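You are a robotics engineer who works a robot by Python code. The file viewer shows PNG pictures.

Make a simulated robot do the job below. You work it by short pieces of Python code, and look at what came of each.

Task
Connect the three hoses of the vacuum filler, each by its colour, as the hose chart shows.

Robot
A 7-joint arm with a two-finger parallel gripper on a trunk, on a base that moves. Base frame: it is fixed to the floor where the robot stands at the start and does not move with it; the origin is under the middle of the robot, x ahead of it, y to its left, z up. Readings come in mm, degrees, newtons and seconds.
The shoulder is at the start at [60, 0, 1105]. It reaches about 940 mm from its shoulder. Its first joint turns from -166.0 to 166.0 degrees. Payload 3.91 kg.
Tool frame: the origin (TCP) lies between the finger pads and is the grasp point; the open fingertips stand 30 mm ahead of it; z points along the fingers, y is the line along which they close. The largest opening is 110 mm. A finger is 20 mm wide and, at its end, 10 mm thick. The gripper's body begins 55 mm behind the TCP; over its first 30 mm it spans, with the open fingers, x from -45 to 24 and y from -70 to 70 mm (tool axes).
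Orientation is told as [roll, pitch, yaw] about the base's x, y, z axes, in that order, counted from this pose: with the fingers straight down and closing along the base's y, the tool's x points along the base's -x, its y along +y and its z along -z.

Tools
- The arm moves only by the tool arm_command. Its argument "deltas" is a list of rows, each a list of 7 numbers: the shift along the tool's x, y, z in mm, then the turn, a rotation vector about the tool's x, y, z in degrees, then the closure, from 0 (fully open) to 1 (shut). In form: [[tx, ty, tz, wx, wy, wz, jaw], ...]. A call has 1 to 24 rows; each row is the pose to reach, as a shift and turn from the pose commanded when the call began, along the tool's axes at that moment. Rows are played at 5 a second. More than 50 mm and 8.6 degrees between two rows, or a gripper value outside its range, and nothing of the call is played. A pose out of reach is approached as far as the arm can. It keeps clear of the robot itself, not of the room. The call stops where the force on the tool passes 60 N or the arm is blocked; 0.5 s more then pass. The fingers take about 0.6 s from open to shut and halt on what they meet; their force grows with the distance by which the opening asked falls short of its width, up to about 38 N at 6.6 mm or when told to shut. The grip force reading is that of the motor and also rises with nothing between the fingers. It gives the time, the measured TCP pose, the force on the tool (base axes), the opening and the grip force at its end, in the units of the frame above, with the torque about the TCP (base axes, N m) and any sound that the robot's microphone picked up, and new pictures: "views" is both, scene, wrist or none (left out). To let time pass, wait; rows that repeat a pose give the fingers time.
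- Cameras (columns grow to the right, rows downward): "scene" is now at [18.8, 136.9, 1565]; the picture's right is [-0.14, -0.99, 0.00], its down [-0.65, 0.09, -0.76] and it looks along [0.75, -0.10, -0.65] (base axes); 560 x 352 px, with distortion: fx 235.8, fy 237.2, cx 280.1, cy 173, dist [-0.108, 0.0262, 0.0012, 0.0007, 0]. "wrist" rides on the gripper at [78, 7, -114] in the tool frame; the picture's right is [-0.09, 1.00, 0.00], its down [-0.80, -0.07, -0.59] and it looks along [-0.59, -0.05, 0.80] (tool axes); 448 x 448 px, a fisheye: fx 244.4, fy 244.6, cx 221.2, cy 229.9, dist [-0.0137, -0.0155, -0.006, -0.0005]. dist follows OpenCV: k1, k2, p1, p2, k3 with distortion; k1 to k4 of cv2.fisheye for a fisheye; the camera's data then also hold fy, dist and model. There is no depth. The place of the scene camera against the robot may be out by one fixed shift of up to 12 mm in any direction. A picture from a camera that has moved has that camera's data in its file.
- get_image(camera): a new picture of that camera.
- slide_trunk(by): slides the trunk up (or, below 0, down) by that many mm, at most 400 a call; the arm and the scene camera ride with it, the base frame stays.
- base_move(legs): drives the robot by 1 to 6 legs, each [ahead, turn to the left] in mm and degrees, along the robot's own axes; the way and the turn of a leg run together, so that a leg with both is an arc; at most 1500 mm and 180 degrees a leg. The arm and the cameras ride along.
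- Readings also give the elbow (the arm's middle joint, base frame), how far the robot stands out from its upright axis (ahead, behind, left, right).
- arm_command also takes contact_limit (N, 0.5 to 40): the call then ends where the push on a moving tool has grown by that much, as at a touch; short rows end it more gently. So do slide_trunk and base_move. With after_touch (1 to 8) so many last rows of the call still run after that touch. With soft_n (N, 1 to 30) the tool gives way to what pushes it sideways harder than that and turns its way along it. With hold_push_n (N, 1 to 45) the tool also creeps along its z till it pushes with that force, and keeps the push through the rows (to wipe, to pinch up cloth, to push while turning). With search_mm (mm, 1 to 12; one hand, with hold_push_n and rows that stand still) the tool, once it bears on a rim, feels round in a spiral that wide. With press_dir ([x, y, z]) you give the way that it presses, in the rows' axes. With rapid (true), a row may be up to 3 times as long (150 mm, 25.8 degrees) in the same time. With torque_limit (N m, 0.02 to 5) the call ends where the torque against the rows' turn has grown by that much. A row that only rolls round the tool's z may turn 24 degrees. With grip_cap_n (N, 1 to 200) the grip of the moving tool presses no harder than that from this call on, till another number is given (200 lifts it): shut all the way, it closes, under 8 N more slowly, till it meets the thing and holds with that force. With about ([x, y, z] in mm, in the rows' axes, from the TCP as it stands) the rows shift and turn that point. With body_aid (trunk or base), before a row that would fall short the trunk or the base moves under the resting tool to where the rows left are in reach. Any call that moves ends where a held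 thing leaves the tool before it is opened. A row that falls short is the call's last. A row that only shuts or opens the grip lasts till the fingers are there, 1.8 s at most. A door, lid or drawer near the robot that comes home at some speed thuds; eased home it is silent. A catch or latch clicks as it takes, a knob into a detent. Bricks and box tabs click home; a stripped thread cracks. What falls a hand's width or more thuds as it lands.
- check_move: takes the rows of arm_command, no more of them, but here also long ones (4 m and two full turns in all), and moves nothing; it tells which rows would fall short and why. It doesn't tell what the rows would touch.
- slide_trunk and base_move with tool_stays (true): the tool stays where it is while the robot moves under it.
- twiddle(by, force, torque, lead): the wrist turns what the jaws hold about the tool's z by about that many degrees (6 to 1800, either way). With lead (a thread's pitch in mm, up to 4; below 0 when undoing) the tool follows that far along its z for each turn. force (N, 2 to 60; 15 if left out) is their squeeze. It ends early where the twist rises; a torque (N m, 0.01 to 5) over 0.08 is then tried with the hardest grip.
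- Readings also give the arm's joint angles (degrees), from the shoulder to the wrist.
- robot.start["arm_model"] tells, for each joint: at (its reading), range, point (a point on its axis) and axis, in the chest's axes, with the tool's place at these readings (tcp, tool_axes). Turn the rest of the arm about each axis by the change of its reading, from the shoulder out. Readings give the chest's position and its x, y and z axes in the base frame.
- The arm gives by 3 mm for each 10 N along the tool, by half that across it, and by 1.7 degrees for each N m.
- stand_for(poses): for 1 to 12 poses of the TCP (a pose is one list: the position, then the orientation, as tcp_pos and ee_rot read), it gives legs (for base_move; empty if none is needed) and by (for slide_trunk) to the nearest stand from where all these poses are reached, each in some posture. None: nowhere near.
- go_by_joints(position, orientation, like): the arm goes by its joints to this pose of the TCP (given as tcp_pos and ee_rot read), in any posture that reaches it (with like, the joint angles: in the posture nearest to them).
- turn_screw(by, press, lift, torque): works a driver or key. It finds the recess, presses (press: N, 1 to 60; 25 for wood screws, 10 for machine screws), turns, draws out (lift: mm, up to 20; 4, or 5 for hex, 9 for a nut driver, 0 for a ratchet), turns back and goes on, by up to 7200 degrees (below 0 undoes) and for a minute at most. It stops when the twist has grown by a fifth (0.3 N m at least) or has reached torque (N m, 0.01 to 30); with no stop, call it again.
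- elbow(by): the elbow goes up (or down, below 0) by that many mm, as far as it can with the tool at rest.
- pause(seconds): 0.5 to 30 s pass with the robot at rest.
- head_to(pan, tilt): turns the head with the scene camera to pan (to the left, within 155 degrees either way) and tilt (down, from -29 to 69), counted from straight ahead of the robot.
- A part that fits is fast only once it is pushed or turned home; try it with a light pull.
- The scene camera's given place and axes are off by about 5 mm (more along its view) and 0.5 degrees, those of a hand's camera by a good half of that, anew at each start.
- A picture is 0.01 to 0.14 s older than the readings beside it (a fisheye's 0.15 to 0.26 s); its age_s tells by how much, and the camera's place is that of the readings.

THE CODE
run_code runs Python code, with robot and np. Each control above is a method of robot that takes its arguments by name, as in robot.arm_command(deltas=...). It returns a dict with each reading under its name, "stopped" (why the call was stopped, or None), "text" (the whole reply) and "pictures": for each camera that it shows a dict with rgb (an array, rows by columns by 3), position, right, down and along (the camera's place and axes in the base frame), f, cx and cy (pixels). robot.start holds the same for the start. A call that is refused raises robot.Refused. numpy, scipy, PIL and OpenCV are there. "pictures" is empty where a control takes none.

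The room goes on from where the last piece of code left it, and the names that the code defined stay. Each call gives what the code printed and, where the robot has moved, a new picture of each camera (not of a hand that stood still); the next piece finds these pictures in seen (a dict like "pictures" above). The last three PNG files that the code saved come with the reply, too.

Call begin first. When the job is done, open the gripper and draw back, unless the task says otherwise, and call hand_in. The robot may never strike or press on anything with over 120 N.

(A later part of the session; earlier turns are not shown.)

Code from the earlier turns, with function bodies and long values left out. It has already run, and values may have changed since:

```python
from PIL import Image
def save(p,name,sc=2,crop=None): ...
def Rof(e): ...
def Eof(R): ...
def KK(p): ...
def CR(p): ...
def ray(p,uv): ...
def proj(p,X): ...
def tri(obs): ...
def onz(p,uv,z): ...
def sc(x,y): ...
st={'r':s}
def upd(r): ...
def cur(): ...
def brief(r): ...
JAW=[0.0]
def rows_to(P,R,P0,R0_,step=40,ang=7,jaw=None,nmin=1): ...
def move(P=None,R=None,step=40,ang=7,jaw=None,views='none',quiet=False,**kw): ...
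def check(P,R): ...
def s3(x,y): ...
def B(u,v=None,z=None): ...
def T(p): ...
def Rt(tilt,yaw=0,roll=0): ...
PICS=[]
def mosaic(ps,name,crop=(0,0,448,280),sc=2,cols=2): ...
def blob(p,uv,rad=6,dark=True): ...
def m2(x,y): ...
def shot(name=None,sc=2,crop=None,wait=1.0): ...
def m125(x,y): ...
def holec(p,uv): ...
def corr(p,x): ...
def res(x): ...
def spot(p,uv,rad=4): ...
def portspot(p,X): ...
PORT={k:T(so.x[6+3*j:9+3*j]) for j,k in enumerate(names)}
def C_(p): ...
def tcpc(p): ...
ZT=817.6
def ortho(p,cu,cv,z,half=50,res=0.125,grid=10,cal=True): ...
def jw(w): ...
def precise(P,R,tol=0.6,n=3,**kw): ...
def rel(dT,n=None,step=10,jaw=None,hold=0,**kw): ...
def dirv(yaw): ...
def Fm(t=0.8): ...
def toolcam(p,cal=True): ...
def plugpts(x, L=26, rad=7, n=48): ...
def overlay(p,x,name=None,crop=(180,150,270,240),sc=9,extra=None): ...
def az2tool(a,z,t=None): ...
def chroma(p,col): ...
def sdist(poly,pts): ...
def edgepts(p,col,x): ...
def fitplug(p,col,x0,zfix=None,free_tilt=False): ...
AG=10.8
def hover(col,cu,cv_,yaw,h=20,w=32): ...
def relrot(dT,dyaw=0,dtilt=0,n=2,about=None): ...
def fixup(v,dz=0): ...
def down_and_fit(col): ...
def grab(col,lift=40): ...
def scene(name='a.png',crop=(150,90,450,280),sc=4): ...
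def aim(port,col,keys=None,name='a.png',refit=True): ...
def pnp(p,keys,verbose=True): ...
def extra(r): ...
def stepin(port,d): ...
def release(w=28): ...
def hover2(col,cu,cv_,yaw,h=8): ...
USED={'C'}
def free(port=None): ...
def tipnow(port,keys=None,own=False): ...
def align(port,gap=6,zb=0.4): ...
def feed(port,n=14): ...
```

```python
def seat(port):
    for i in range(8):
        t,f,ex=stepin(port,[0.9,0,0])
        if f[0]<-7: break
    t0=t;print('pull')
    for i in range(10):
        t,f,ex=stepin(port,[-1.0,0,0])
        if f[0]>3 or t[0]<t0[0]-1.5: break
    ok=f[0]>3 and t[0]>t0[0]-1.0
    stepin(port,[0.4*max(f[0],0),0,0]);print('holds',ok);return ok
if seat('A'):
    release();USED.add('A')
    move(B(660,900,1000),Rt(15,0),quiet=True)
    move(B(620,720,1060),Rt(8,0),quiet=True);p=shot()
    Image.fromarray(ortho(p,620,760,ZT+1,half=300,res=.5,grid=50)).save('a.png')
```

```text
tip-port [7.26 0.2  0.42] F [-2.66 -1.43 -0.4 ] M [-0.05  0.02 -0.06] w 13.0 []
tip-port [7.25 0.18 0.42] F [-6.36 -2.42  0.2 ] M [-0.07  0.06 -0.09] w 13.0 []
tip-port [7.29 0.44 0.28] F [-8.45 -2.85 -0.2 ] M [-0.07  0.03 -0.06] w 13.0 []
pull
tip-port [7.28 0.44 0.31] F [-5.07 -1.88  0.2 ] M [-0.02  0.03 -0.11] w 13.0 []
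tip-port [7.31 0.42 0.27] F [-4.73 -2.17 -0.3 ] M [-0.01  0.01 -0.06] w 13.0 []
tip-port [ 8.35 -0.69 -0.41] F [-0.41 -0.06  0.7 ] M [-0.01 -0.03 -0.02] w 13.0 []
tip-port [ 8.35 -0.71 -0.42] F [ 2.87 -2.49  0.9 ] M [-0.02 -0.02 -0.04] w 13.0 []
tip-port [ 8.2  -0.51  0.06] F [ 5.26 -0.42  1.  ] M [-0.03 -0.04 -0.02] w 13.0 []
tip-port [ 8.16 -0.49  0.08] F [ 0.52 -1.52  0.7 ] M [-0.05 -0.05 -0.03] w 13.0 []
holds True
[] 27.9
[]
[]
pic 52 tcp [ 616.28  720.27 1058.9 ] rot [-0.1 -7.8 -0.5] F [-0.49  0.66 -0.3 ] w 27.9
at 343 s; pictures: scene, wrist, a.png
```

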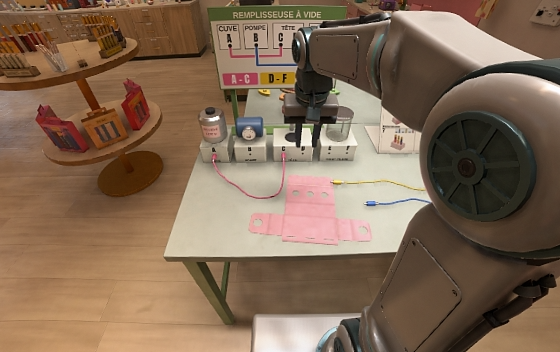

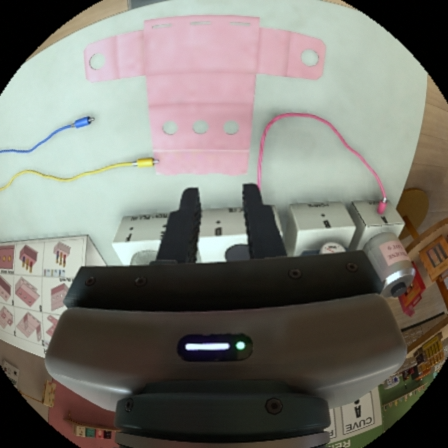

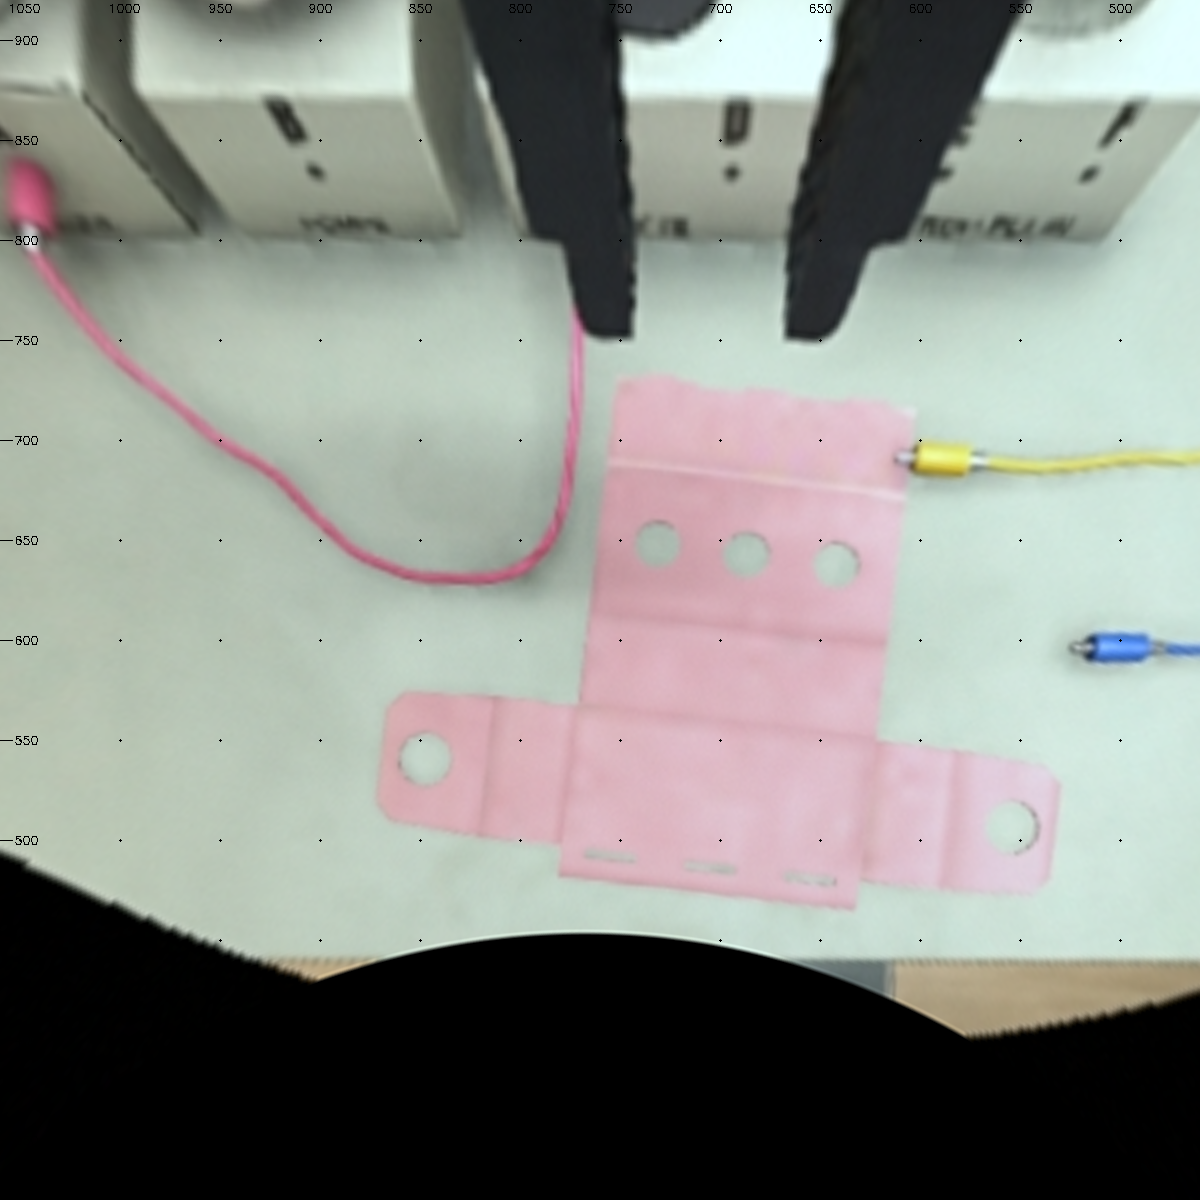

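```python
def cardpose(p,guess):
    q=C_(p);out={}
    for k,g in guess.items():
        pr=proj(q,B(g[0],g[1],ZT+.5))
        try: c=holec(q,pr)
        except Exception: c=None
        if c is not None: out[k]=T(onz(q,c,ZT+.5))[:2]
    A_=np.array([out[k] for k in out]);O=np.array([PORT[k][:2] for k in out])
    a,b=A_-A_.mean(0),O-O.mean(0);th=np.arctan2((a[:,0]*b[:,1]-a[:,1]*b[:,0]).sum(),(a*b).sum())
    Rm=np.array([[np.cos(th),-np.sin(th)],[np.sin(th),np.cos(th)]])
    f=lambda x:(np.array(x)-A_.mean(0))@Rm.T+O.mean(0)
    print({k:v.round(1).tolist() for k,v in out.items()},'turn back',np.degrees(th).round(1),'resid',np.abs(f(A_)-O).max().round(1),'centre shift back',f([590,720])-[590,720])
    return f,np.degrees(th),out
fc,th,cg=cardpose(PICS[-1],dict(h1=(638,641.5),h2=(643,686.5),h3=(648,731),h4=(506,554),h5=(540,847.5)))
P0=np.array([570,698]);print(fc(P0)-P0)
move(B(570,698,900),Rt(0,0),jaw=jw(80),quiet=True)
precise(B(570,698,857),Rt(0,0),tol=1.5,n=1,step=10)
r=rel([0,0,-12],n=20,contact_limit=3);print(r['stopped'],T(cur()[0]),Fm())
def slide(dT,dyaw,push=4,n=12):
    _,Rc=cur();d=Rc.T@B(dT);w=Rc.T@np.array([0,0,dyaw])
    rows=[[0,0,0,0,0,0,JAW[0]]]*3+[[*map(float,d*i/n),*map(float,w*i/n),JAW[0]] for i in range(1,n+1)];rows+=[rows[-1]]*2
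    r=upd(robot.arm_command(deltas=rows,views='none',hold_push_n=push));brief(r);return r
p0=shot()
slide(np.r_[(fc(P0)-P0)*.5,0],th*.5);p=shot()
Image.fromarray(np.hstack([ortho(q,580,720,ZT+1,half=180,res=.5,grid=50) for q in (p0,p)])).save('a.png')
```

```text
{'h1': [637.2, 641.8], 'h2': [642.5, 686.7], 'h3': [647.7, 731.1], 'h4': [506.1, 554.2], 'h5': [540.3, 847.4]} turn back 6.0 resid 0.4 centre shift back [12.83 37.38]
[15.23 35.42]
stopped in row 8: the force on the tool changed by as much as was asked; the commanded pose now lies on the row's line, as far along as the tool got [570.24 697.09 852.8 ] [-0.12 -1.02  0.5 ]
pic 53 tcp [570.34 697.12 852.9 ] rot [-0.1  0.1 -0.1] F [-0.59 -0.14 -0.9 ] w 80.0
{'stopped': None, 'time': 354.7, 'tcp_pos': [807.6, 439.8, 852.5], 'ee_rot': [0.0, 0.0, -19.9], 'wrist_force': [-1.0, -0.6, 3.5], 'wrist_torque': [0.02, -0.03, -0.03], 'width': 80.0, 'grasp_force': 0.1, 'joint angles': [-5.6, 12.1, 8.3, 125.5, -2.6, 42.5, 11.7], 'elbow': [544.8, 479.9, 1290.3]}
  >> ['mean force: [-1.02, -0.77, 4.09]', "joints allow a turn about the tool's z of: [170.0, -240.0]"]
pic 54 tcp [577.82 715.38 852.5 ] rot [0.  0.  2.6] F [-0.33 -0.25  4.1 ] w 80.0
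at 356 s; pictures: scene, wrist, a.png
```

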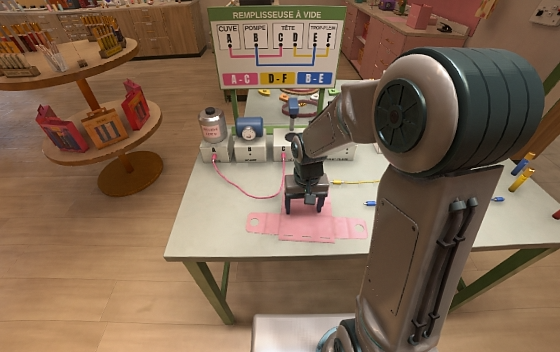

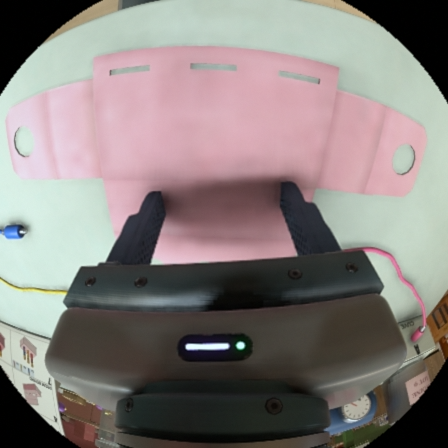

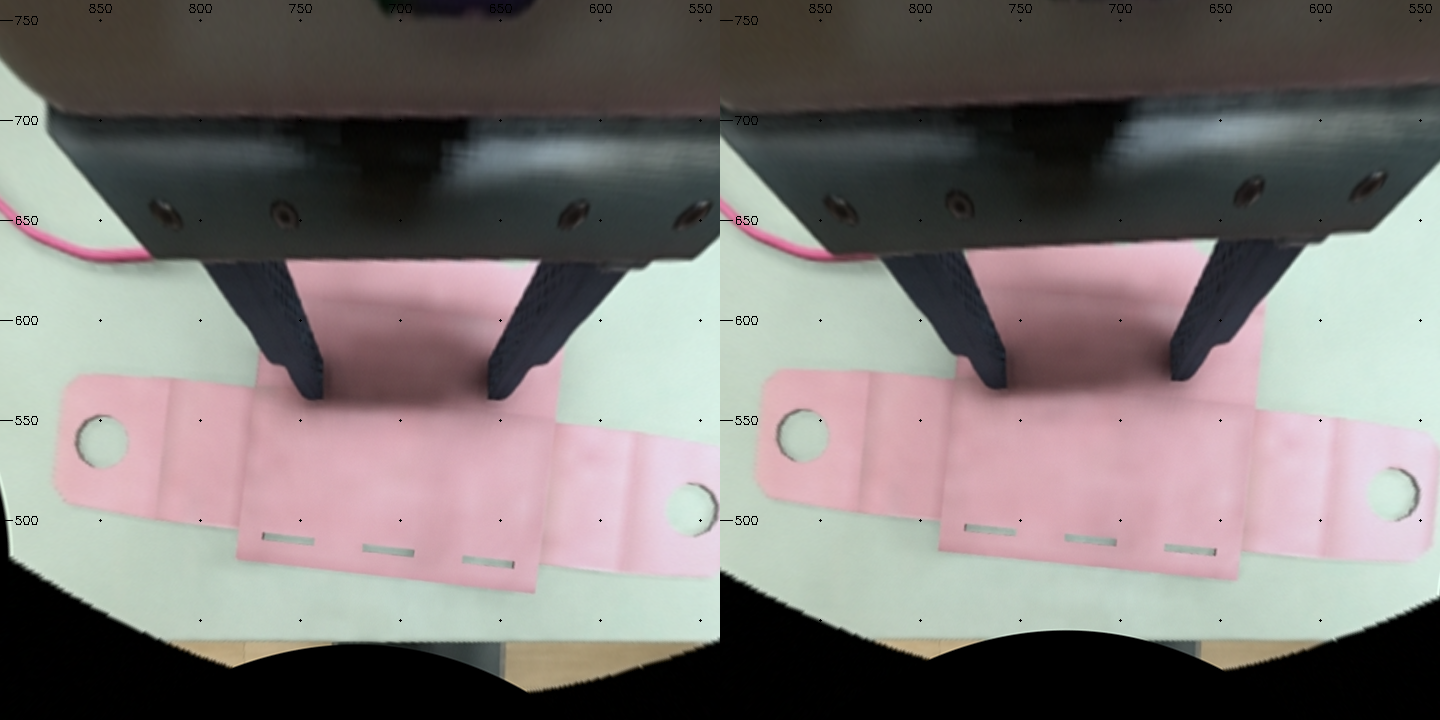

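```python
def cardlook(cg):
    rel([0,0,15],step=5);move(B(620,720,1040),Rt(8,0),jaw=jw(80),quiet=True);p=shot()
    return p
def cardslide(P0,d,dyaw,push=4):
    move(B(P0[0],P0[1],868),Rt(0,0),jaw=jw(80),quiet=True,step=25)
    r=rel([0,0,-20],n=20,contact_limit=3);print(r['stopped'] is not None,T(cur()[0]))
    slide(np.r_[d,0],dyaw,push,n=16)
rel([0,0,15],step=5)
cardslide((570,700),[12,26],7)
p=cardlook(cg)
Image.fromarray(ortho(p,620,760,ZT+1,half=300,res=.5,grid=50)).save('a.png')
```

```text
True [571.78 700.97 852.4 ]
{'stopped': None, 'time': 366.0, 'tcp_pos': [815.8, 450.0, 852.7], 'ee_rot': [0.0, 0.0, -15.2], 'wrist_force': [-1.6, -0.1, 6.4], 'wrist_torque': [0.02, 0.04, 0.0], 'width': 79.7, 'grasp_force': 0.1, 'joint angles': [-6.3, 13.1, 9.4, 124.2, -3.1, 42.9, 9.2], 'elbow': [550.5, 477.7, 1288.0]}
  >> ['mean force: [-0.8, -0.98, 3.45]', "joints allow a turn about the tool's z of: [230.0, -240.0]"]
pic 55 tcp [ 619.33  717.85 1040.7 ] rot [-0.1 -7.9  0. ] F [-0.53 -0.55  0.  ] w 80.1
at 369 s; pictures: scene, wrist, a.png
```

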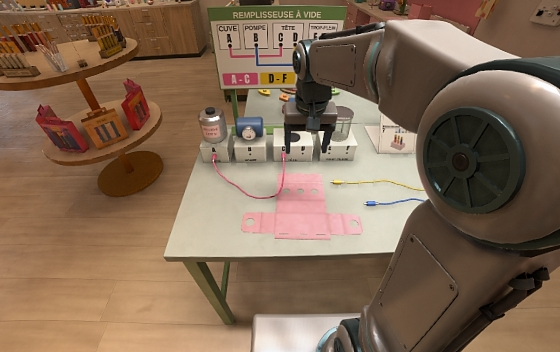

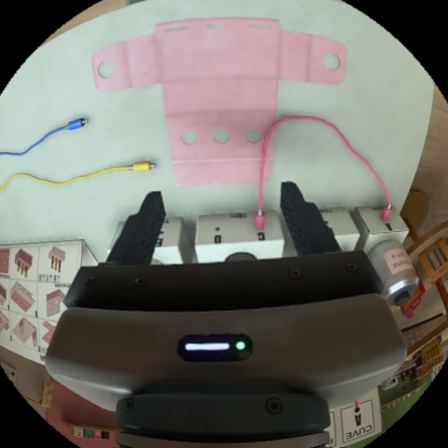

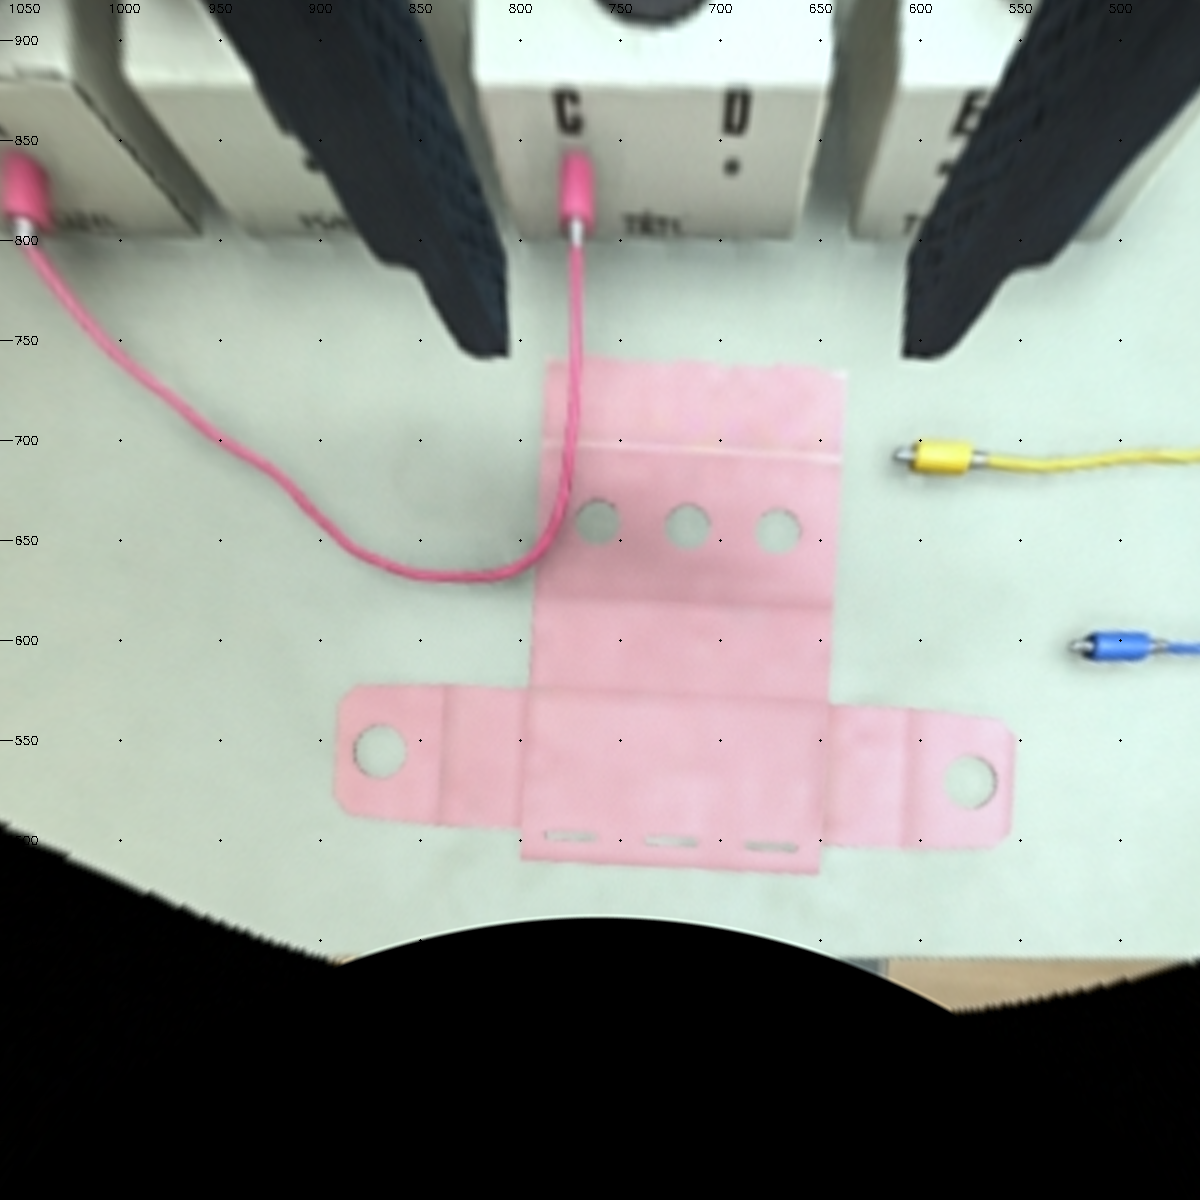

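```python
fc,th,cg=cardpose(PICS[-1],dict(h1=(655,671),h2=(657,716),h4=(529,575),h5=(544,870)))
P0=np.array([560,715]);cardslide(P0,(fc(P0)-P0)*1.15,th*1.3)
p=cardlook(cg)
fc,th,cg=cardpose(p,{k:PORT[k][:2] for k in ['h1','h2','h4','h5']})
move(B(620,400,1040),Rt(8,0),jaw=jw(80),quiet=True);p=shot()
Image.fromarray(ortho(p,640,330,ZT+7,half=330,res=.5,grid=50)[200:1150]).save('a.png')
```

```text
{'h1': [654.3, 670.9], 'h2': [656.5, 716.0], 'h4': [528.8, 575.1], 'h5': [544.2, 870.0]} turn back 2.3 resid 0.3 centre shift back [ 1.93 10.92]
True [560.43 717.91 851.7 ]
{'stopped': None, 'time': 380.1, 'tcp_pos': [799.4, 457.0, 852.3], 'ee_rot': [0.0, -0.1, -19.8], 'wrist_force': [-0.5, -1.7, 3.7], 'wrist_torque': [-0.1, 0.04, 0.01], 'width': 80.1, 'grasp_force': 0.2, 'joint angles': [-7.1, 10.9, 9.2, 127.4, -2.6, 41.9, 14.0], 'elbow': [538.8, 488.0, 1292.3]}
  >> ['mean force: [-0.48, -1.81, 3.5]', "joints allow a turn about the tool's z of: [170.0, -250.0]"]
pic 56 tcp [ 618.14  719.95 1039.6 ] rot [-0.1 -8.1 -0.1] F [-0.64  0.49  0.5 ] w 80.1
{'h1': [656.3, 679.5], 'h2': [658.1, 724.5], 'h4': [532.7, 582.0], 'h5': [544.0, 876.3]} turn back 1.5 resid 0.5 centre shift back [0.49 3.38]
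pic 57 tcp [ 623.06  401.28 1038.7 ] rot [ 0.  -8.   0.1] F [ 0.65 -0.27  0.1 ] w 80.1
at 387 s; pictures: scene, wrist, a.png
```

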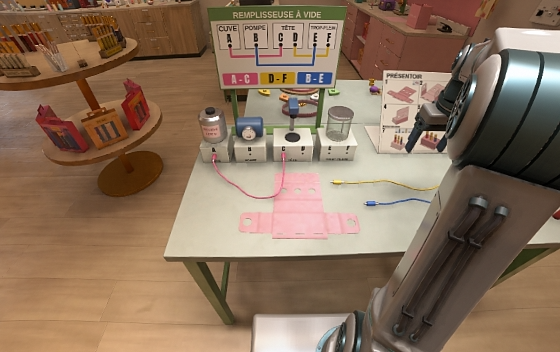

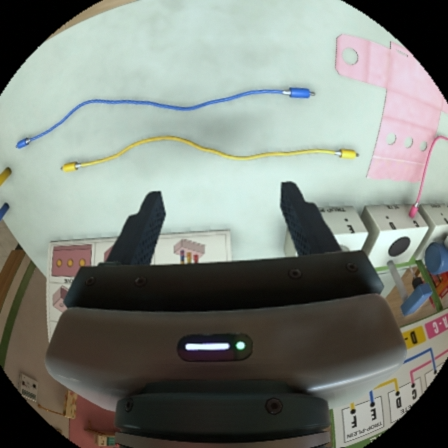

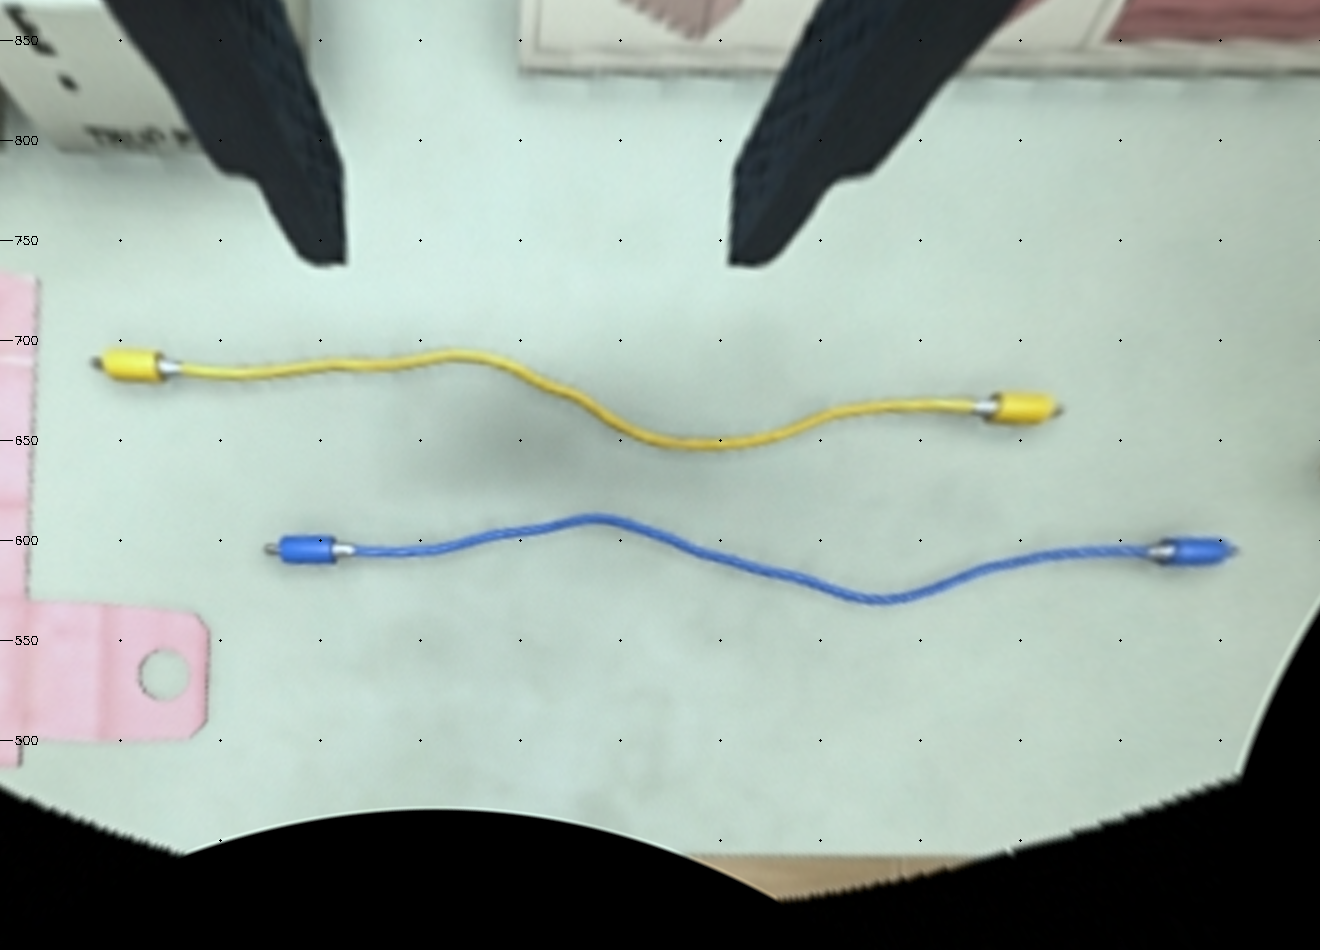

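```python
move(B(660,560,1000),Rt(15,45),jaw=jw(32),quiet=True)
hover('y',688,593,88)
```

```text
{'stopped': None, 'time': 393.4, 'tcp_pos': [858.7, 275.6, 871.4], 'ee_rot': [0.4, -20.1, 65.2], 'wrist_force': [-1.3, 0.7, 0.0], 'wrist_torque': [0.0, -0.03, 0.01], 'width': 31.5, 'grasp_force': 0.0, 'joint angles': [18.5, 26.0, 6.8, 102.6, 19.8, 57.6, -112.9], 'elbow': [584.1, 379.4, 1250.5]}
  >> ["joints allow a turn about the tool's z of: [320.0, -130.0]"]
pic 58 tcp [687.78 583.19 871.4 ] rot [  0.4 -20.1  87.7] F [ 0.25 -0.33  0.1 ] w 31.5
fit a,y,yaw,z,dr [  9.92   0.59  -1.12 -28.    -0.42] rms 0.23
at 394 s; pictures: scene, wrist, a.png
```

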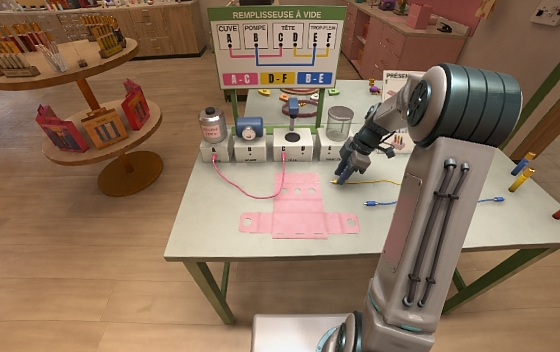

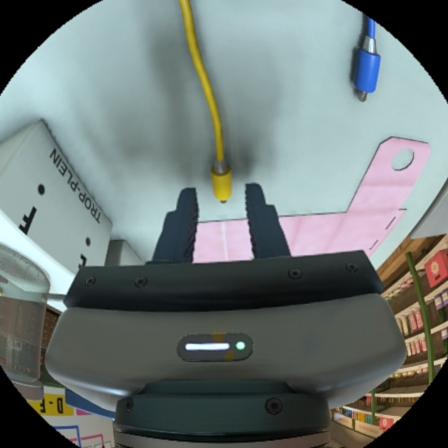

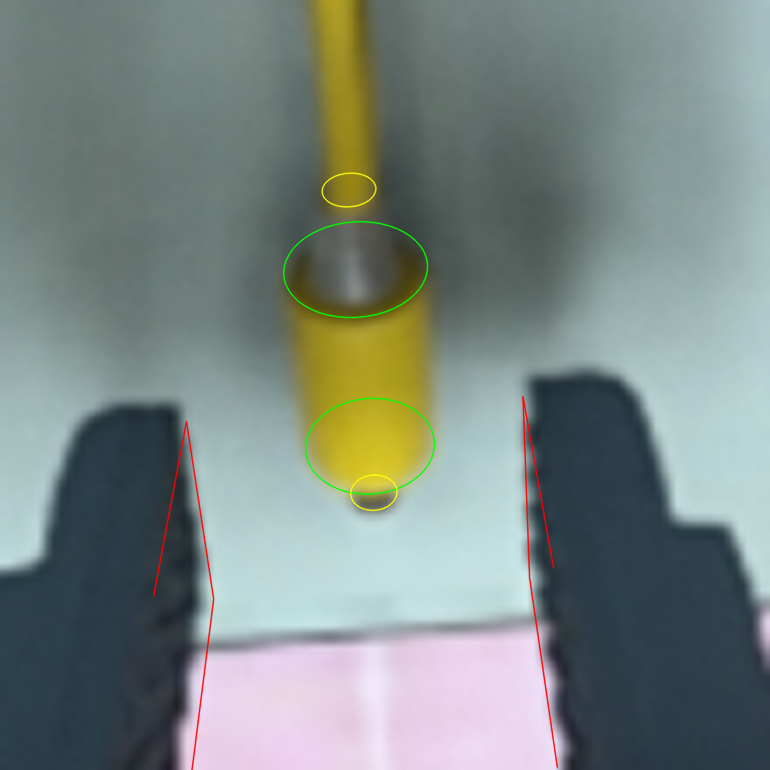

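```python
Image.fromarray(down_and_fit('y')).save('a.png')
grab('y',lift=60)
```

```text
stopped in row 13: the force on the tool changed by as much as was asked; the commanded pose now lies on the row's line, as far along as the tool got [687.71 582.3  850.9 ]
touch [-0.37 -0.15  1.9 ] [687.71 582.3  850.9 ]
pic 59 tcp [686.23 581.69 851.5 ] rot [  0.  -19.7  86.9] F [-0.16 -0.39 -0.4 ] w 31.5
fit a,y,yaw,z,dr [ 12.18  -0.11   0.39 -28.    -0.48] rms 0.16
pic 60 tcp [688.34 584.18 851.7 ] rot [  0.1 -19.8  87.4] F [-0.62 -0.58  0.9 ] w 31.5
fit a,y,yaw,z,dr [  9.58   0.79  -0.49 -28.    -0.54] rms 0.18
pic 61 tcp [688.34 584.18 851.7 ] rot [  0.1 -19.8  87.4] F [0.64 0.81 0.4 ] w 12.8
fit a,y,yaw,z,dr [  9.85  -0.19   0.14 -28.    -0.24] rms 0.23
{'stopped': None, 'time': 408.8, 'tcp_pos': [859.0, 277.7, 911.4], 'ee_rot': [0.1, -19.8, 64.8], 'wrist_force': [0.6, -0.1, 0.2], 'wrist_torque': [0.01, 0.0, -0.03], 'width': 12.8, 'grasp_force': 38.1, 'joint angles': [18.3, 22.5, 7.0, 100.5, 18.9, 62.1, -110.0], 'elbow': [571.1, 393.2, 1264.4]}
  >> ["joints allow a turn about the tool's z of: [320.0, -130.0]"]
pic 62 tcp [687.34 585.29 911.  ] rot [  0.1 -19.8  87.4] F [ 0.31  0.56 -0.4 ] w 12.8
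fit a,y,yaw,z,dr [ 10.23  -0.39   0.85 -28.    -0.51] rms 0.26
(np.float64(851.2794302207224), np.float64(851.7))
at 410 s; pictures: scene, wrist, a.png, b.png
```

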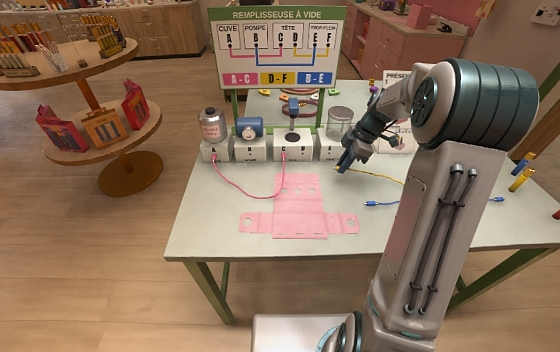

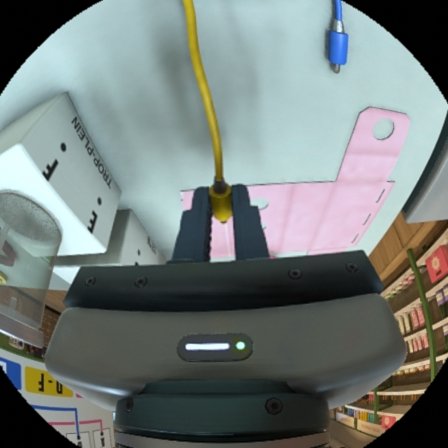

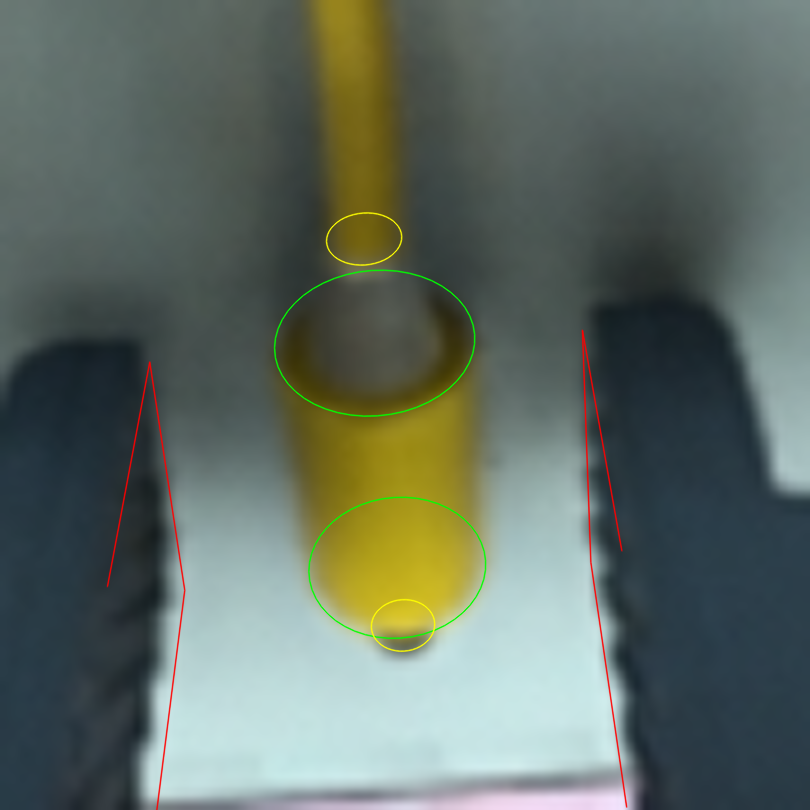

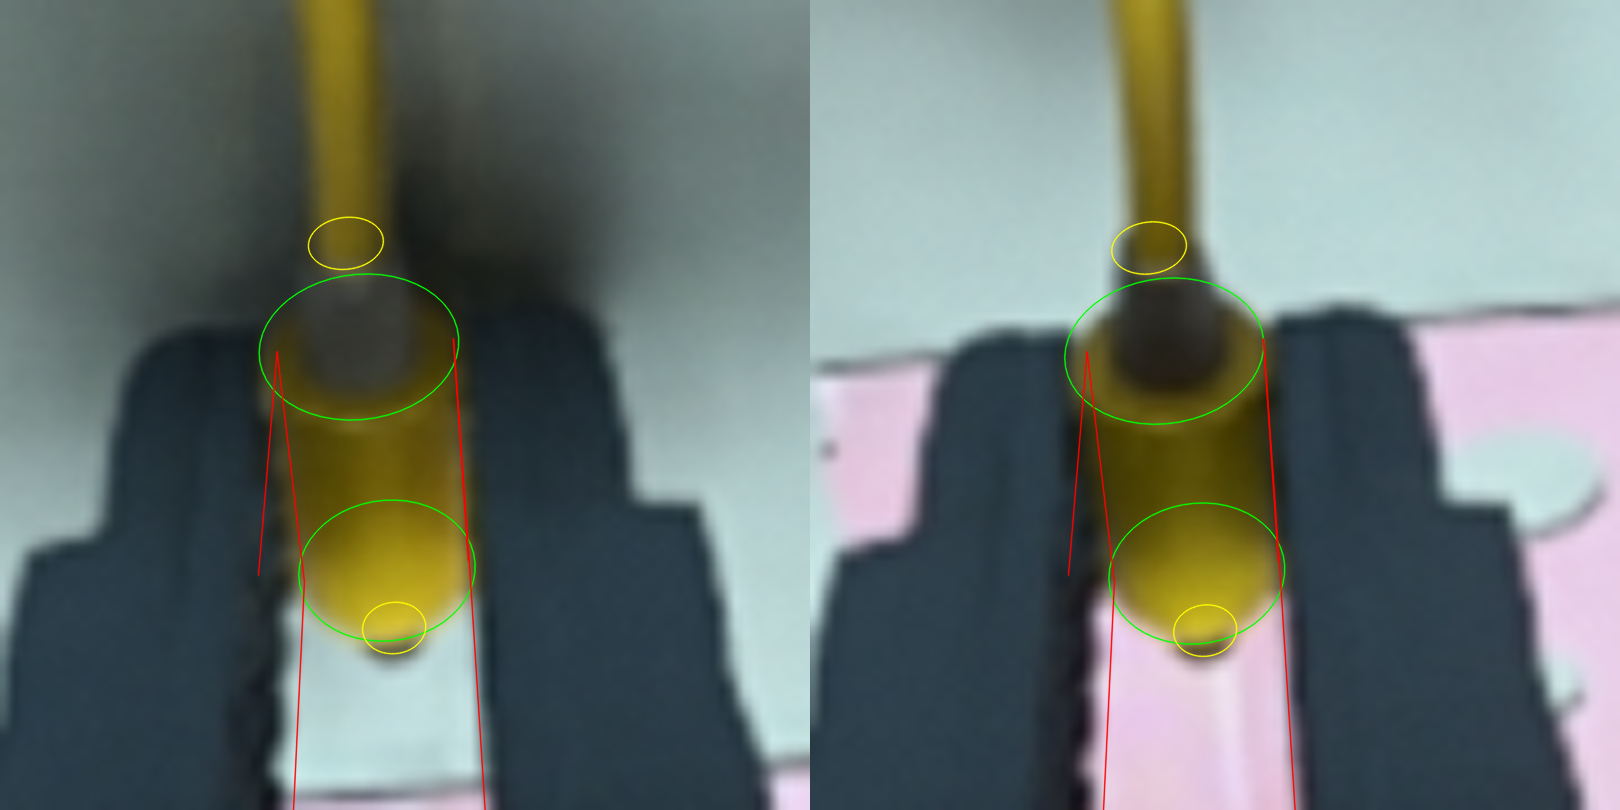

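```python
def tidy():
    x=st['x'].copy();x[1]=-0.25;x[4]=0;st['x']=x
tidy()
move(B(695,640,935),Rt(20,60),step=8,ang=3,quiet=True)
move(B(715,690,930),Rt(20,20),step=8,ang=3,quiet=True)
move(B(735,699,915),Rt(20,0),step=8,ang=3,quiet=True)
precise(B(752,699.3,885),Rt(20,0),tol=1.5,n=1,step=6);brief(st['r'])
align('D');scene('b.png',crop=(200,110,560,280),sc=4)
```

```text
{'stopped': None, 'time': 420.1, 'tcp_pos': [962.8, 357.9, 885.7], 'ee_rot': [0.1, -20.1, -22.6], 'wrist_force': [-0.7, -0.6, -0.2], 'wrist_torque': [0.0, 0.0, 0.01], 'width': 12.8, 'grasp_force': 37.8, 'joint angles': [-16.7, 22.9, -10.1, 105.1, 3.2, 32.4, 4.2], 'elbow': [611.8, 482.0, 1262.9]}
  >> ["joints allow a turn about the tool's z of: [210.0, -230.0]"]
pnp [('B', [0.0, -0.0]), ('D', [0.1, 0.1]), ('E', [-0.2, 0.0]), ('F', [0.0, -0.1])] [-0.18  0.23 -1.33 -0.03 -0.01  0.06]
  tip-port [-11.7   -0.63   0.76]
pnp [('B', [0.0, 0.1]), ('D', [0.0, -0.2]), ('E', [-0.1, 0.1]), ('F', [0.1, 0.0])] [-0.56  0.78 -0.2  -0.1  -0.06  0.01]
  tip-port [-6.77 -0.64  0.54]
pnp [('B', [-0.0, 0.1]), ('D', [0.1, -0.3]), ('E', [-0.2, 0.2]), ('F', [0.1, -0.0])] [-0.38  0.03 -0.23 -0.01 -0.11 -0.  ]
  tip-port [-5.79 -0.5   0.3 ]
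at 425 s; pictures: scene, wrist, a.png, b.png
```

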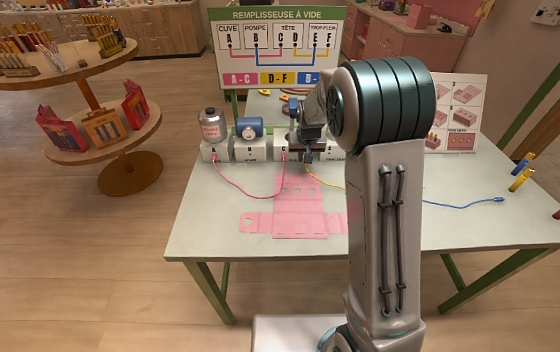

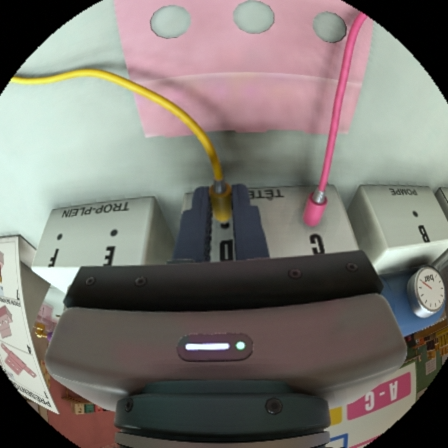

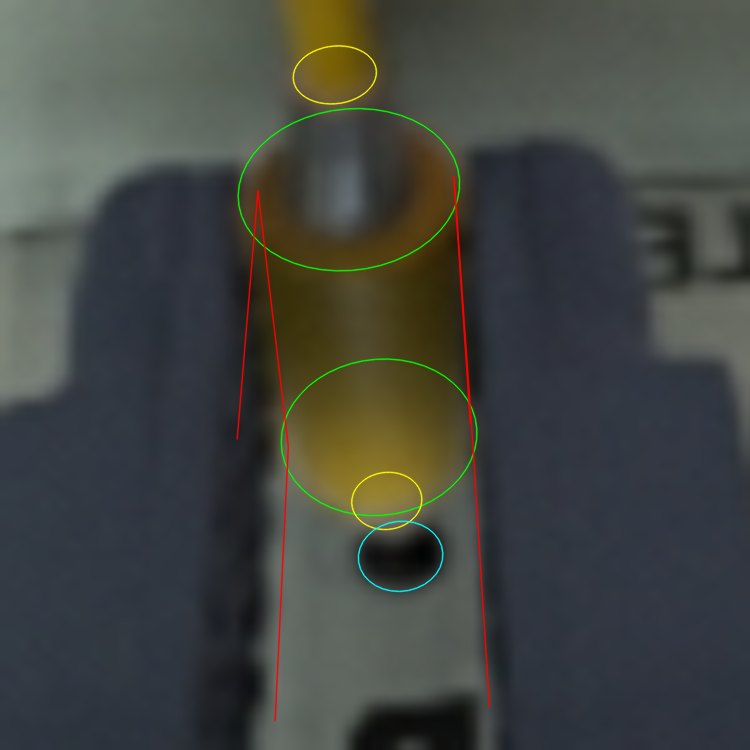

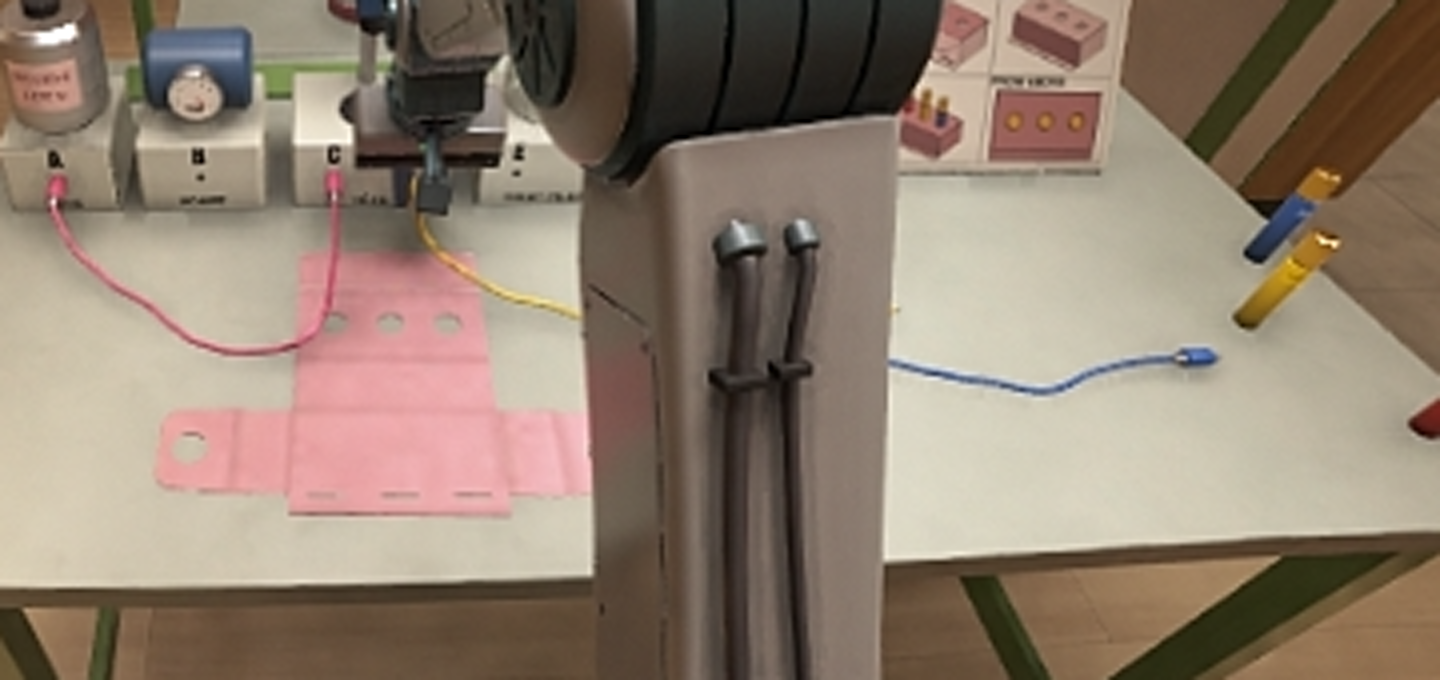

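```python
stepin('D',[1.5,.5,0])
t,f,ex=feed('D')
if any('snap' in e for e in ex) and seat('D'):
    release();USED.add('D')
    move(B(660,600,1000),Rt(15,0),quiet=True)
    move(B(630,470,1040),Rt(8,0),jaw=jw(80),quiet=True);p=shot()
    Image.fromarray(ortho(p,640,480,ZT+7,half=300,res=.5,grid=50)).save('a.png')
```

```text
tip-port [-4.28  0.55  0.31] F [-0.71 -1.16 -0.2 ] M [-0.    0.01 -0.01] w 12.8 []
tip-port [-3.23  0.42  0.25] F [ 0.93 -0.16 -1.3 ] M [ 0.01 -0.01 -0.03] w 12.8 []
tip-port [-0.98 -0.39 -0.1 ] F [-0.17  0.15 -0.1 ] M [-0.02  0.01  0.01] w 12.8 []
tip-port [ 0.19 -0.49  0.64] F [-1.48 -0.61 -0.1 ] M [ 0.   -0.01 -0.02] w 12.8 []
tip-port [ 1.15 -0.36  0.52] F [-0.01  0.54 -1.2 ] M [-0.01 -0.03  0.02] w 12.8 []
tip-port [ 2.94 -0.06 -0.29] F [ 0.39 -0.16 -2.  ] M [-0.01  0.04  0.03] w 12.8 []
tip-port [ 3.21 -0.1  -0.17] F [-4.91  0.35 -3.7 ] M [ 0.01  0.24 -0.01] w 12.8 []
tip-port [ 4.9  -0.14 -0.59] F [-2.5  -0.49 -4.4 ] M [-0.03  0.18  0.  ] w 12.8 []
tip-port [ 6.93 -0.04 -0.59] F [-0.67 -1.25 -4.  ] M [-0.05  0.1  -0.04] w 12.8 []
tip-port [ 7.28 -0.23 -0.69] F [-2.26 -1.59 -3.8 ] M [-0.06  0.2  -0.06] w 12.8 []
tip-port [ 9.99 -0.25 -1.05] F [-1.27 -2.69 -5.  ] M [-0.05  0.28 -0.04] w 12.8 ['heard: snap']
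tip-port [ 9.9  -0.18 -1.02] F [-6.06 -2.62 -4.1 ] M [-0.07  0.34 -0.03] w 12.8 []
tip-port [ 9.91 -0.18 -1.02] F [-5.55 -3.06 -4.1 ] M [-0.07  0.34  0.01] w 12.8 []
tip-port [ 9.9  -0.18 -1.  ] F [-8.   -3.42 -4.9 ] M [-0.04  0.39 -0.04] w 12.8 []
pull
tip-port [ 9.91 -0.16 -1.01] F [-5.37 -2.98 -2.2 ] M [-0.04  0.36 -0.01] w 12.8 []
tip-port [ 9.94 -0.28 -1.  ] F [-2.37 -2.39 -2.1 ] M [-0.06  0.39 -0.05] w 12.8 []
tip-port [ 9.94 -0.3  -0.99] F [ 0.46 -2.95 -3.6 ] M [-0.03  0.34 -0.02] w 12.8 []
tip-port [ 9.94 -0.29 -1.  ] F [ 2.66 -3.55 -5.  ] M [-0.06  0.31 -0.01] w 12.8 []
tip-port [ 9.48  0.22 -0.53] F [ 2.09 -3.47 -4.1 ] M [-0.03  0.31  0.  ] w 12.8 []
tip-port [ 9.89 -0.11 -0.95] F [ 5.45 -3.48 -3.8 ] M [-0.03  0.27  0.03] w 12.8 []
tip-port [ 9.38  0.3  -0.44] F [ 3.53 -3.3  -3.3 ] M [-0.03  0.28 -0.01] w 12.8 []
holds True
[] 27.8
[]
[]
pic 63 tcp [ 630.83  472.69 1042.1 ] rot [-0.1 -7.8  0.1] F [-0.95  0.47  0.4 ] w 80.1
at 458 s; pictures: scene, wrist, a.png
```

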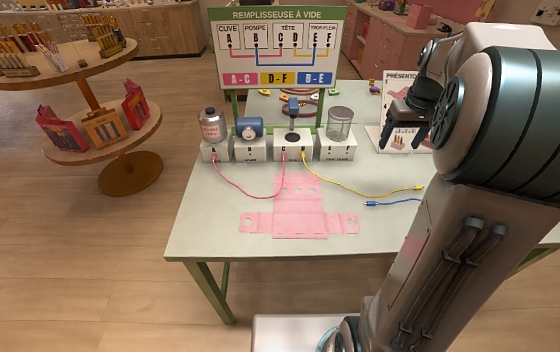

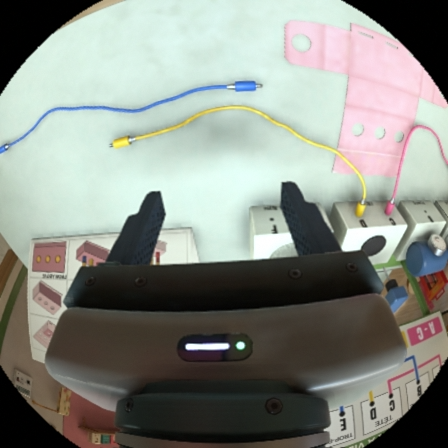

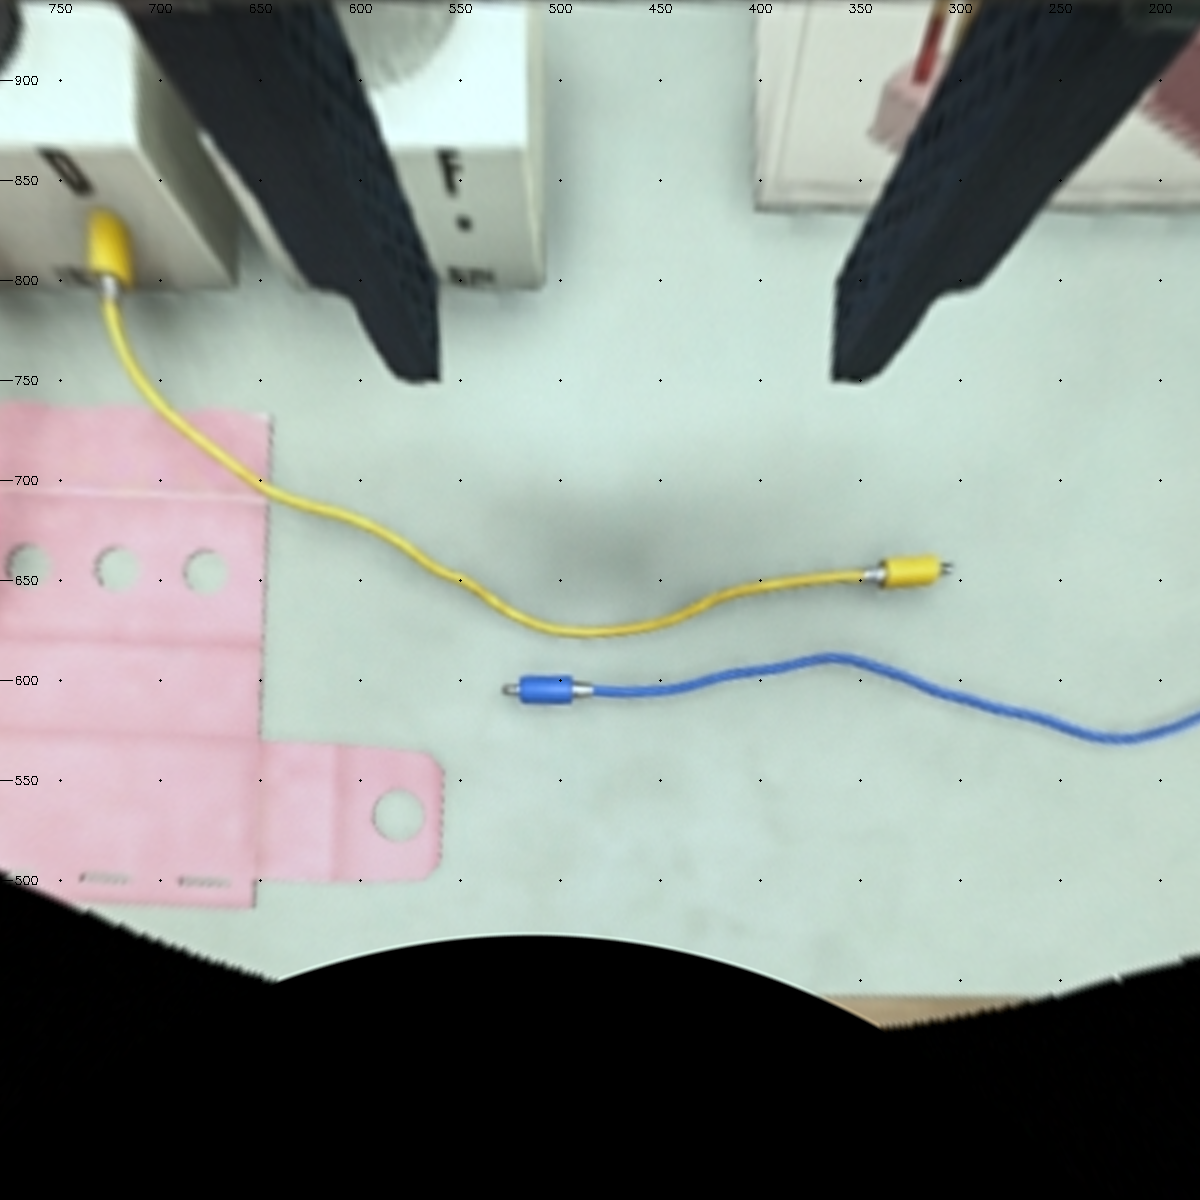

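```python
move(B(650,380,990),Rt(15,-45),jaw=jw(32),quiet=True)
v=hover('y',654.5,324,-85)
if abs(v[1])<5 and abs(v[2])<8 and abs(v[0]-AG)<8:
    Image.fromarray(down_and_fit('y')).save('a.png')
    grab('y',lift=60)
```

```text
{'stopped': None, 'time': 465.0, 'tcp_pos': [730.5, 60.8, 872.8], 'ee_rot': [-0.3, -19.7, -107.6], 'wrist_force': [-0.3, -0.2, 0.1], 'wrist_torque': [-0.04, 0.01, -0.04], 'width': 32.3, 'grasp_force': 0.0, 'joint angles': [-3.1, 31.2, -39.6, 102.0, 5.2, 41.1, 50.0], 'elbow': [634.2, 409.2, 1236.0]}
  >> ["joints allow a turn about the tool's z of: [170.0, -260.0]"]
pic 64 tcp [651.92 336.06 872.8 ] rot [ -0.2 -19.7 -85.1] F [-0.74 -0.31  0.2 ] w 32.3
fit a,y,yaw,z,dr [  7.6    1.72  -0.51 -28.    -0.44] rms 0.19
stopped in row 11: the force on the tool changed by as much as was asked; the commanded pose now lies on the row's line, as far along as the tool got [652.55 337.94 851.8 ]
touch [-0.18 -0.08  2.4 ] [652.51 338.04 851.7 ]
pic 65 tcp [652.55 337.94 851.8 ] rot [ -0.3 -19.8 -85.6] F [-0.33 -0.25  0.9 ] w 31.9
fit a,y,yaw,z,dr [ 10.59   0.39   0.09 -28.    -0.44] rms 0.2
pic 66 tcp [652.6  338.07 851.9 ] rot [ -0.3 -19.8 -85.6] F [-0.72 -0.08  0.9 ] w 12.8
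fit a,y,yaw,z,dr [ 10.42  -0.3    0.12 -28.    -0.42] rms 0.19
{'stopped': None, 'time': 479.6, 'tcp_pos': [731.9, 62.8, 912.3], 'ee_rot': [-0.2, -19.8, -108.1], 'wrist_force': [-0.1, -0.7, 0.4], 'wrist_torque': [0.0, 0.03, 0.03], 'width': 12.8, 'grasp_force': 38.0, 'joint angles': [-4.9, 28.1, -41.4, 99.4, 3.3, 46.7, 51.2], 'elbow': [618.8, 420.7, 1247.3]}
  >> ["joints allow a turn about the tool's z of: [170.0, -250.0]"]
pic 67 tcp [651.97 338.03 911.8 ] rot [ -0.3 -19.8 -85.6] F [ 0.71 -0.68  0.8 ] w 12.8
fit a,y,yaw,z,dr [ 10.45  -0.3    0.05 -28.    -0.52] rms 0.2
(np.float64(852.3648027264761), np.float64(851.9))
at 481 s; pictures: scene, wrist, a.png, b.png
```

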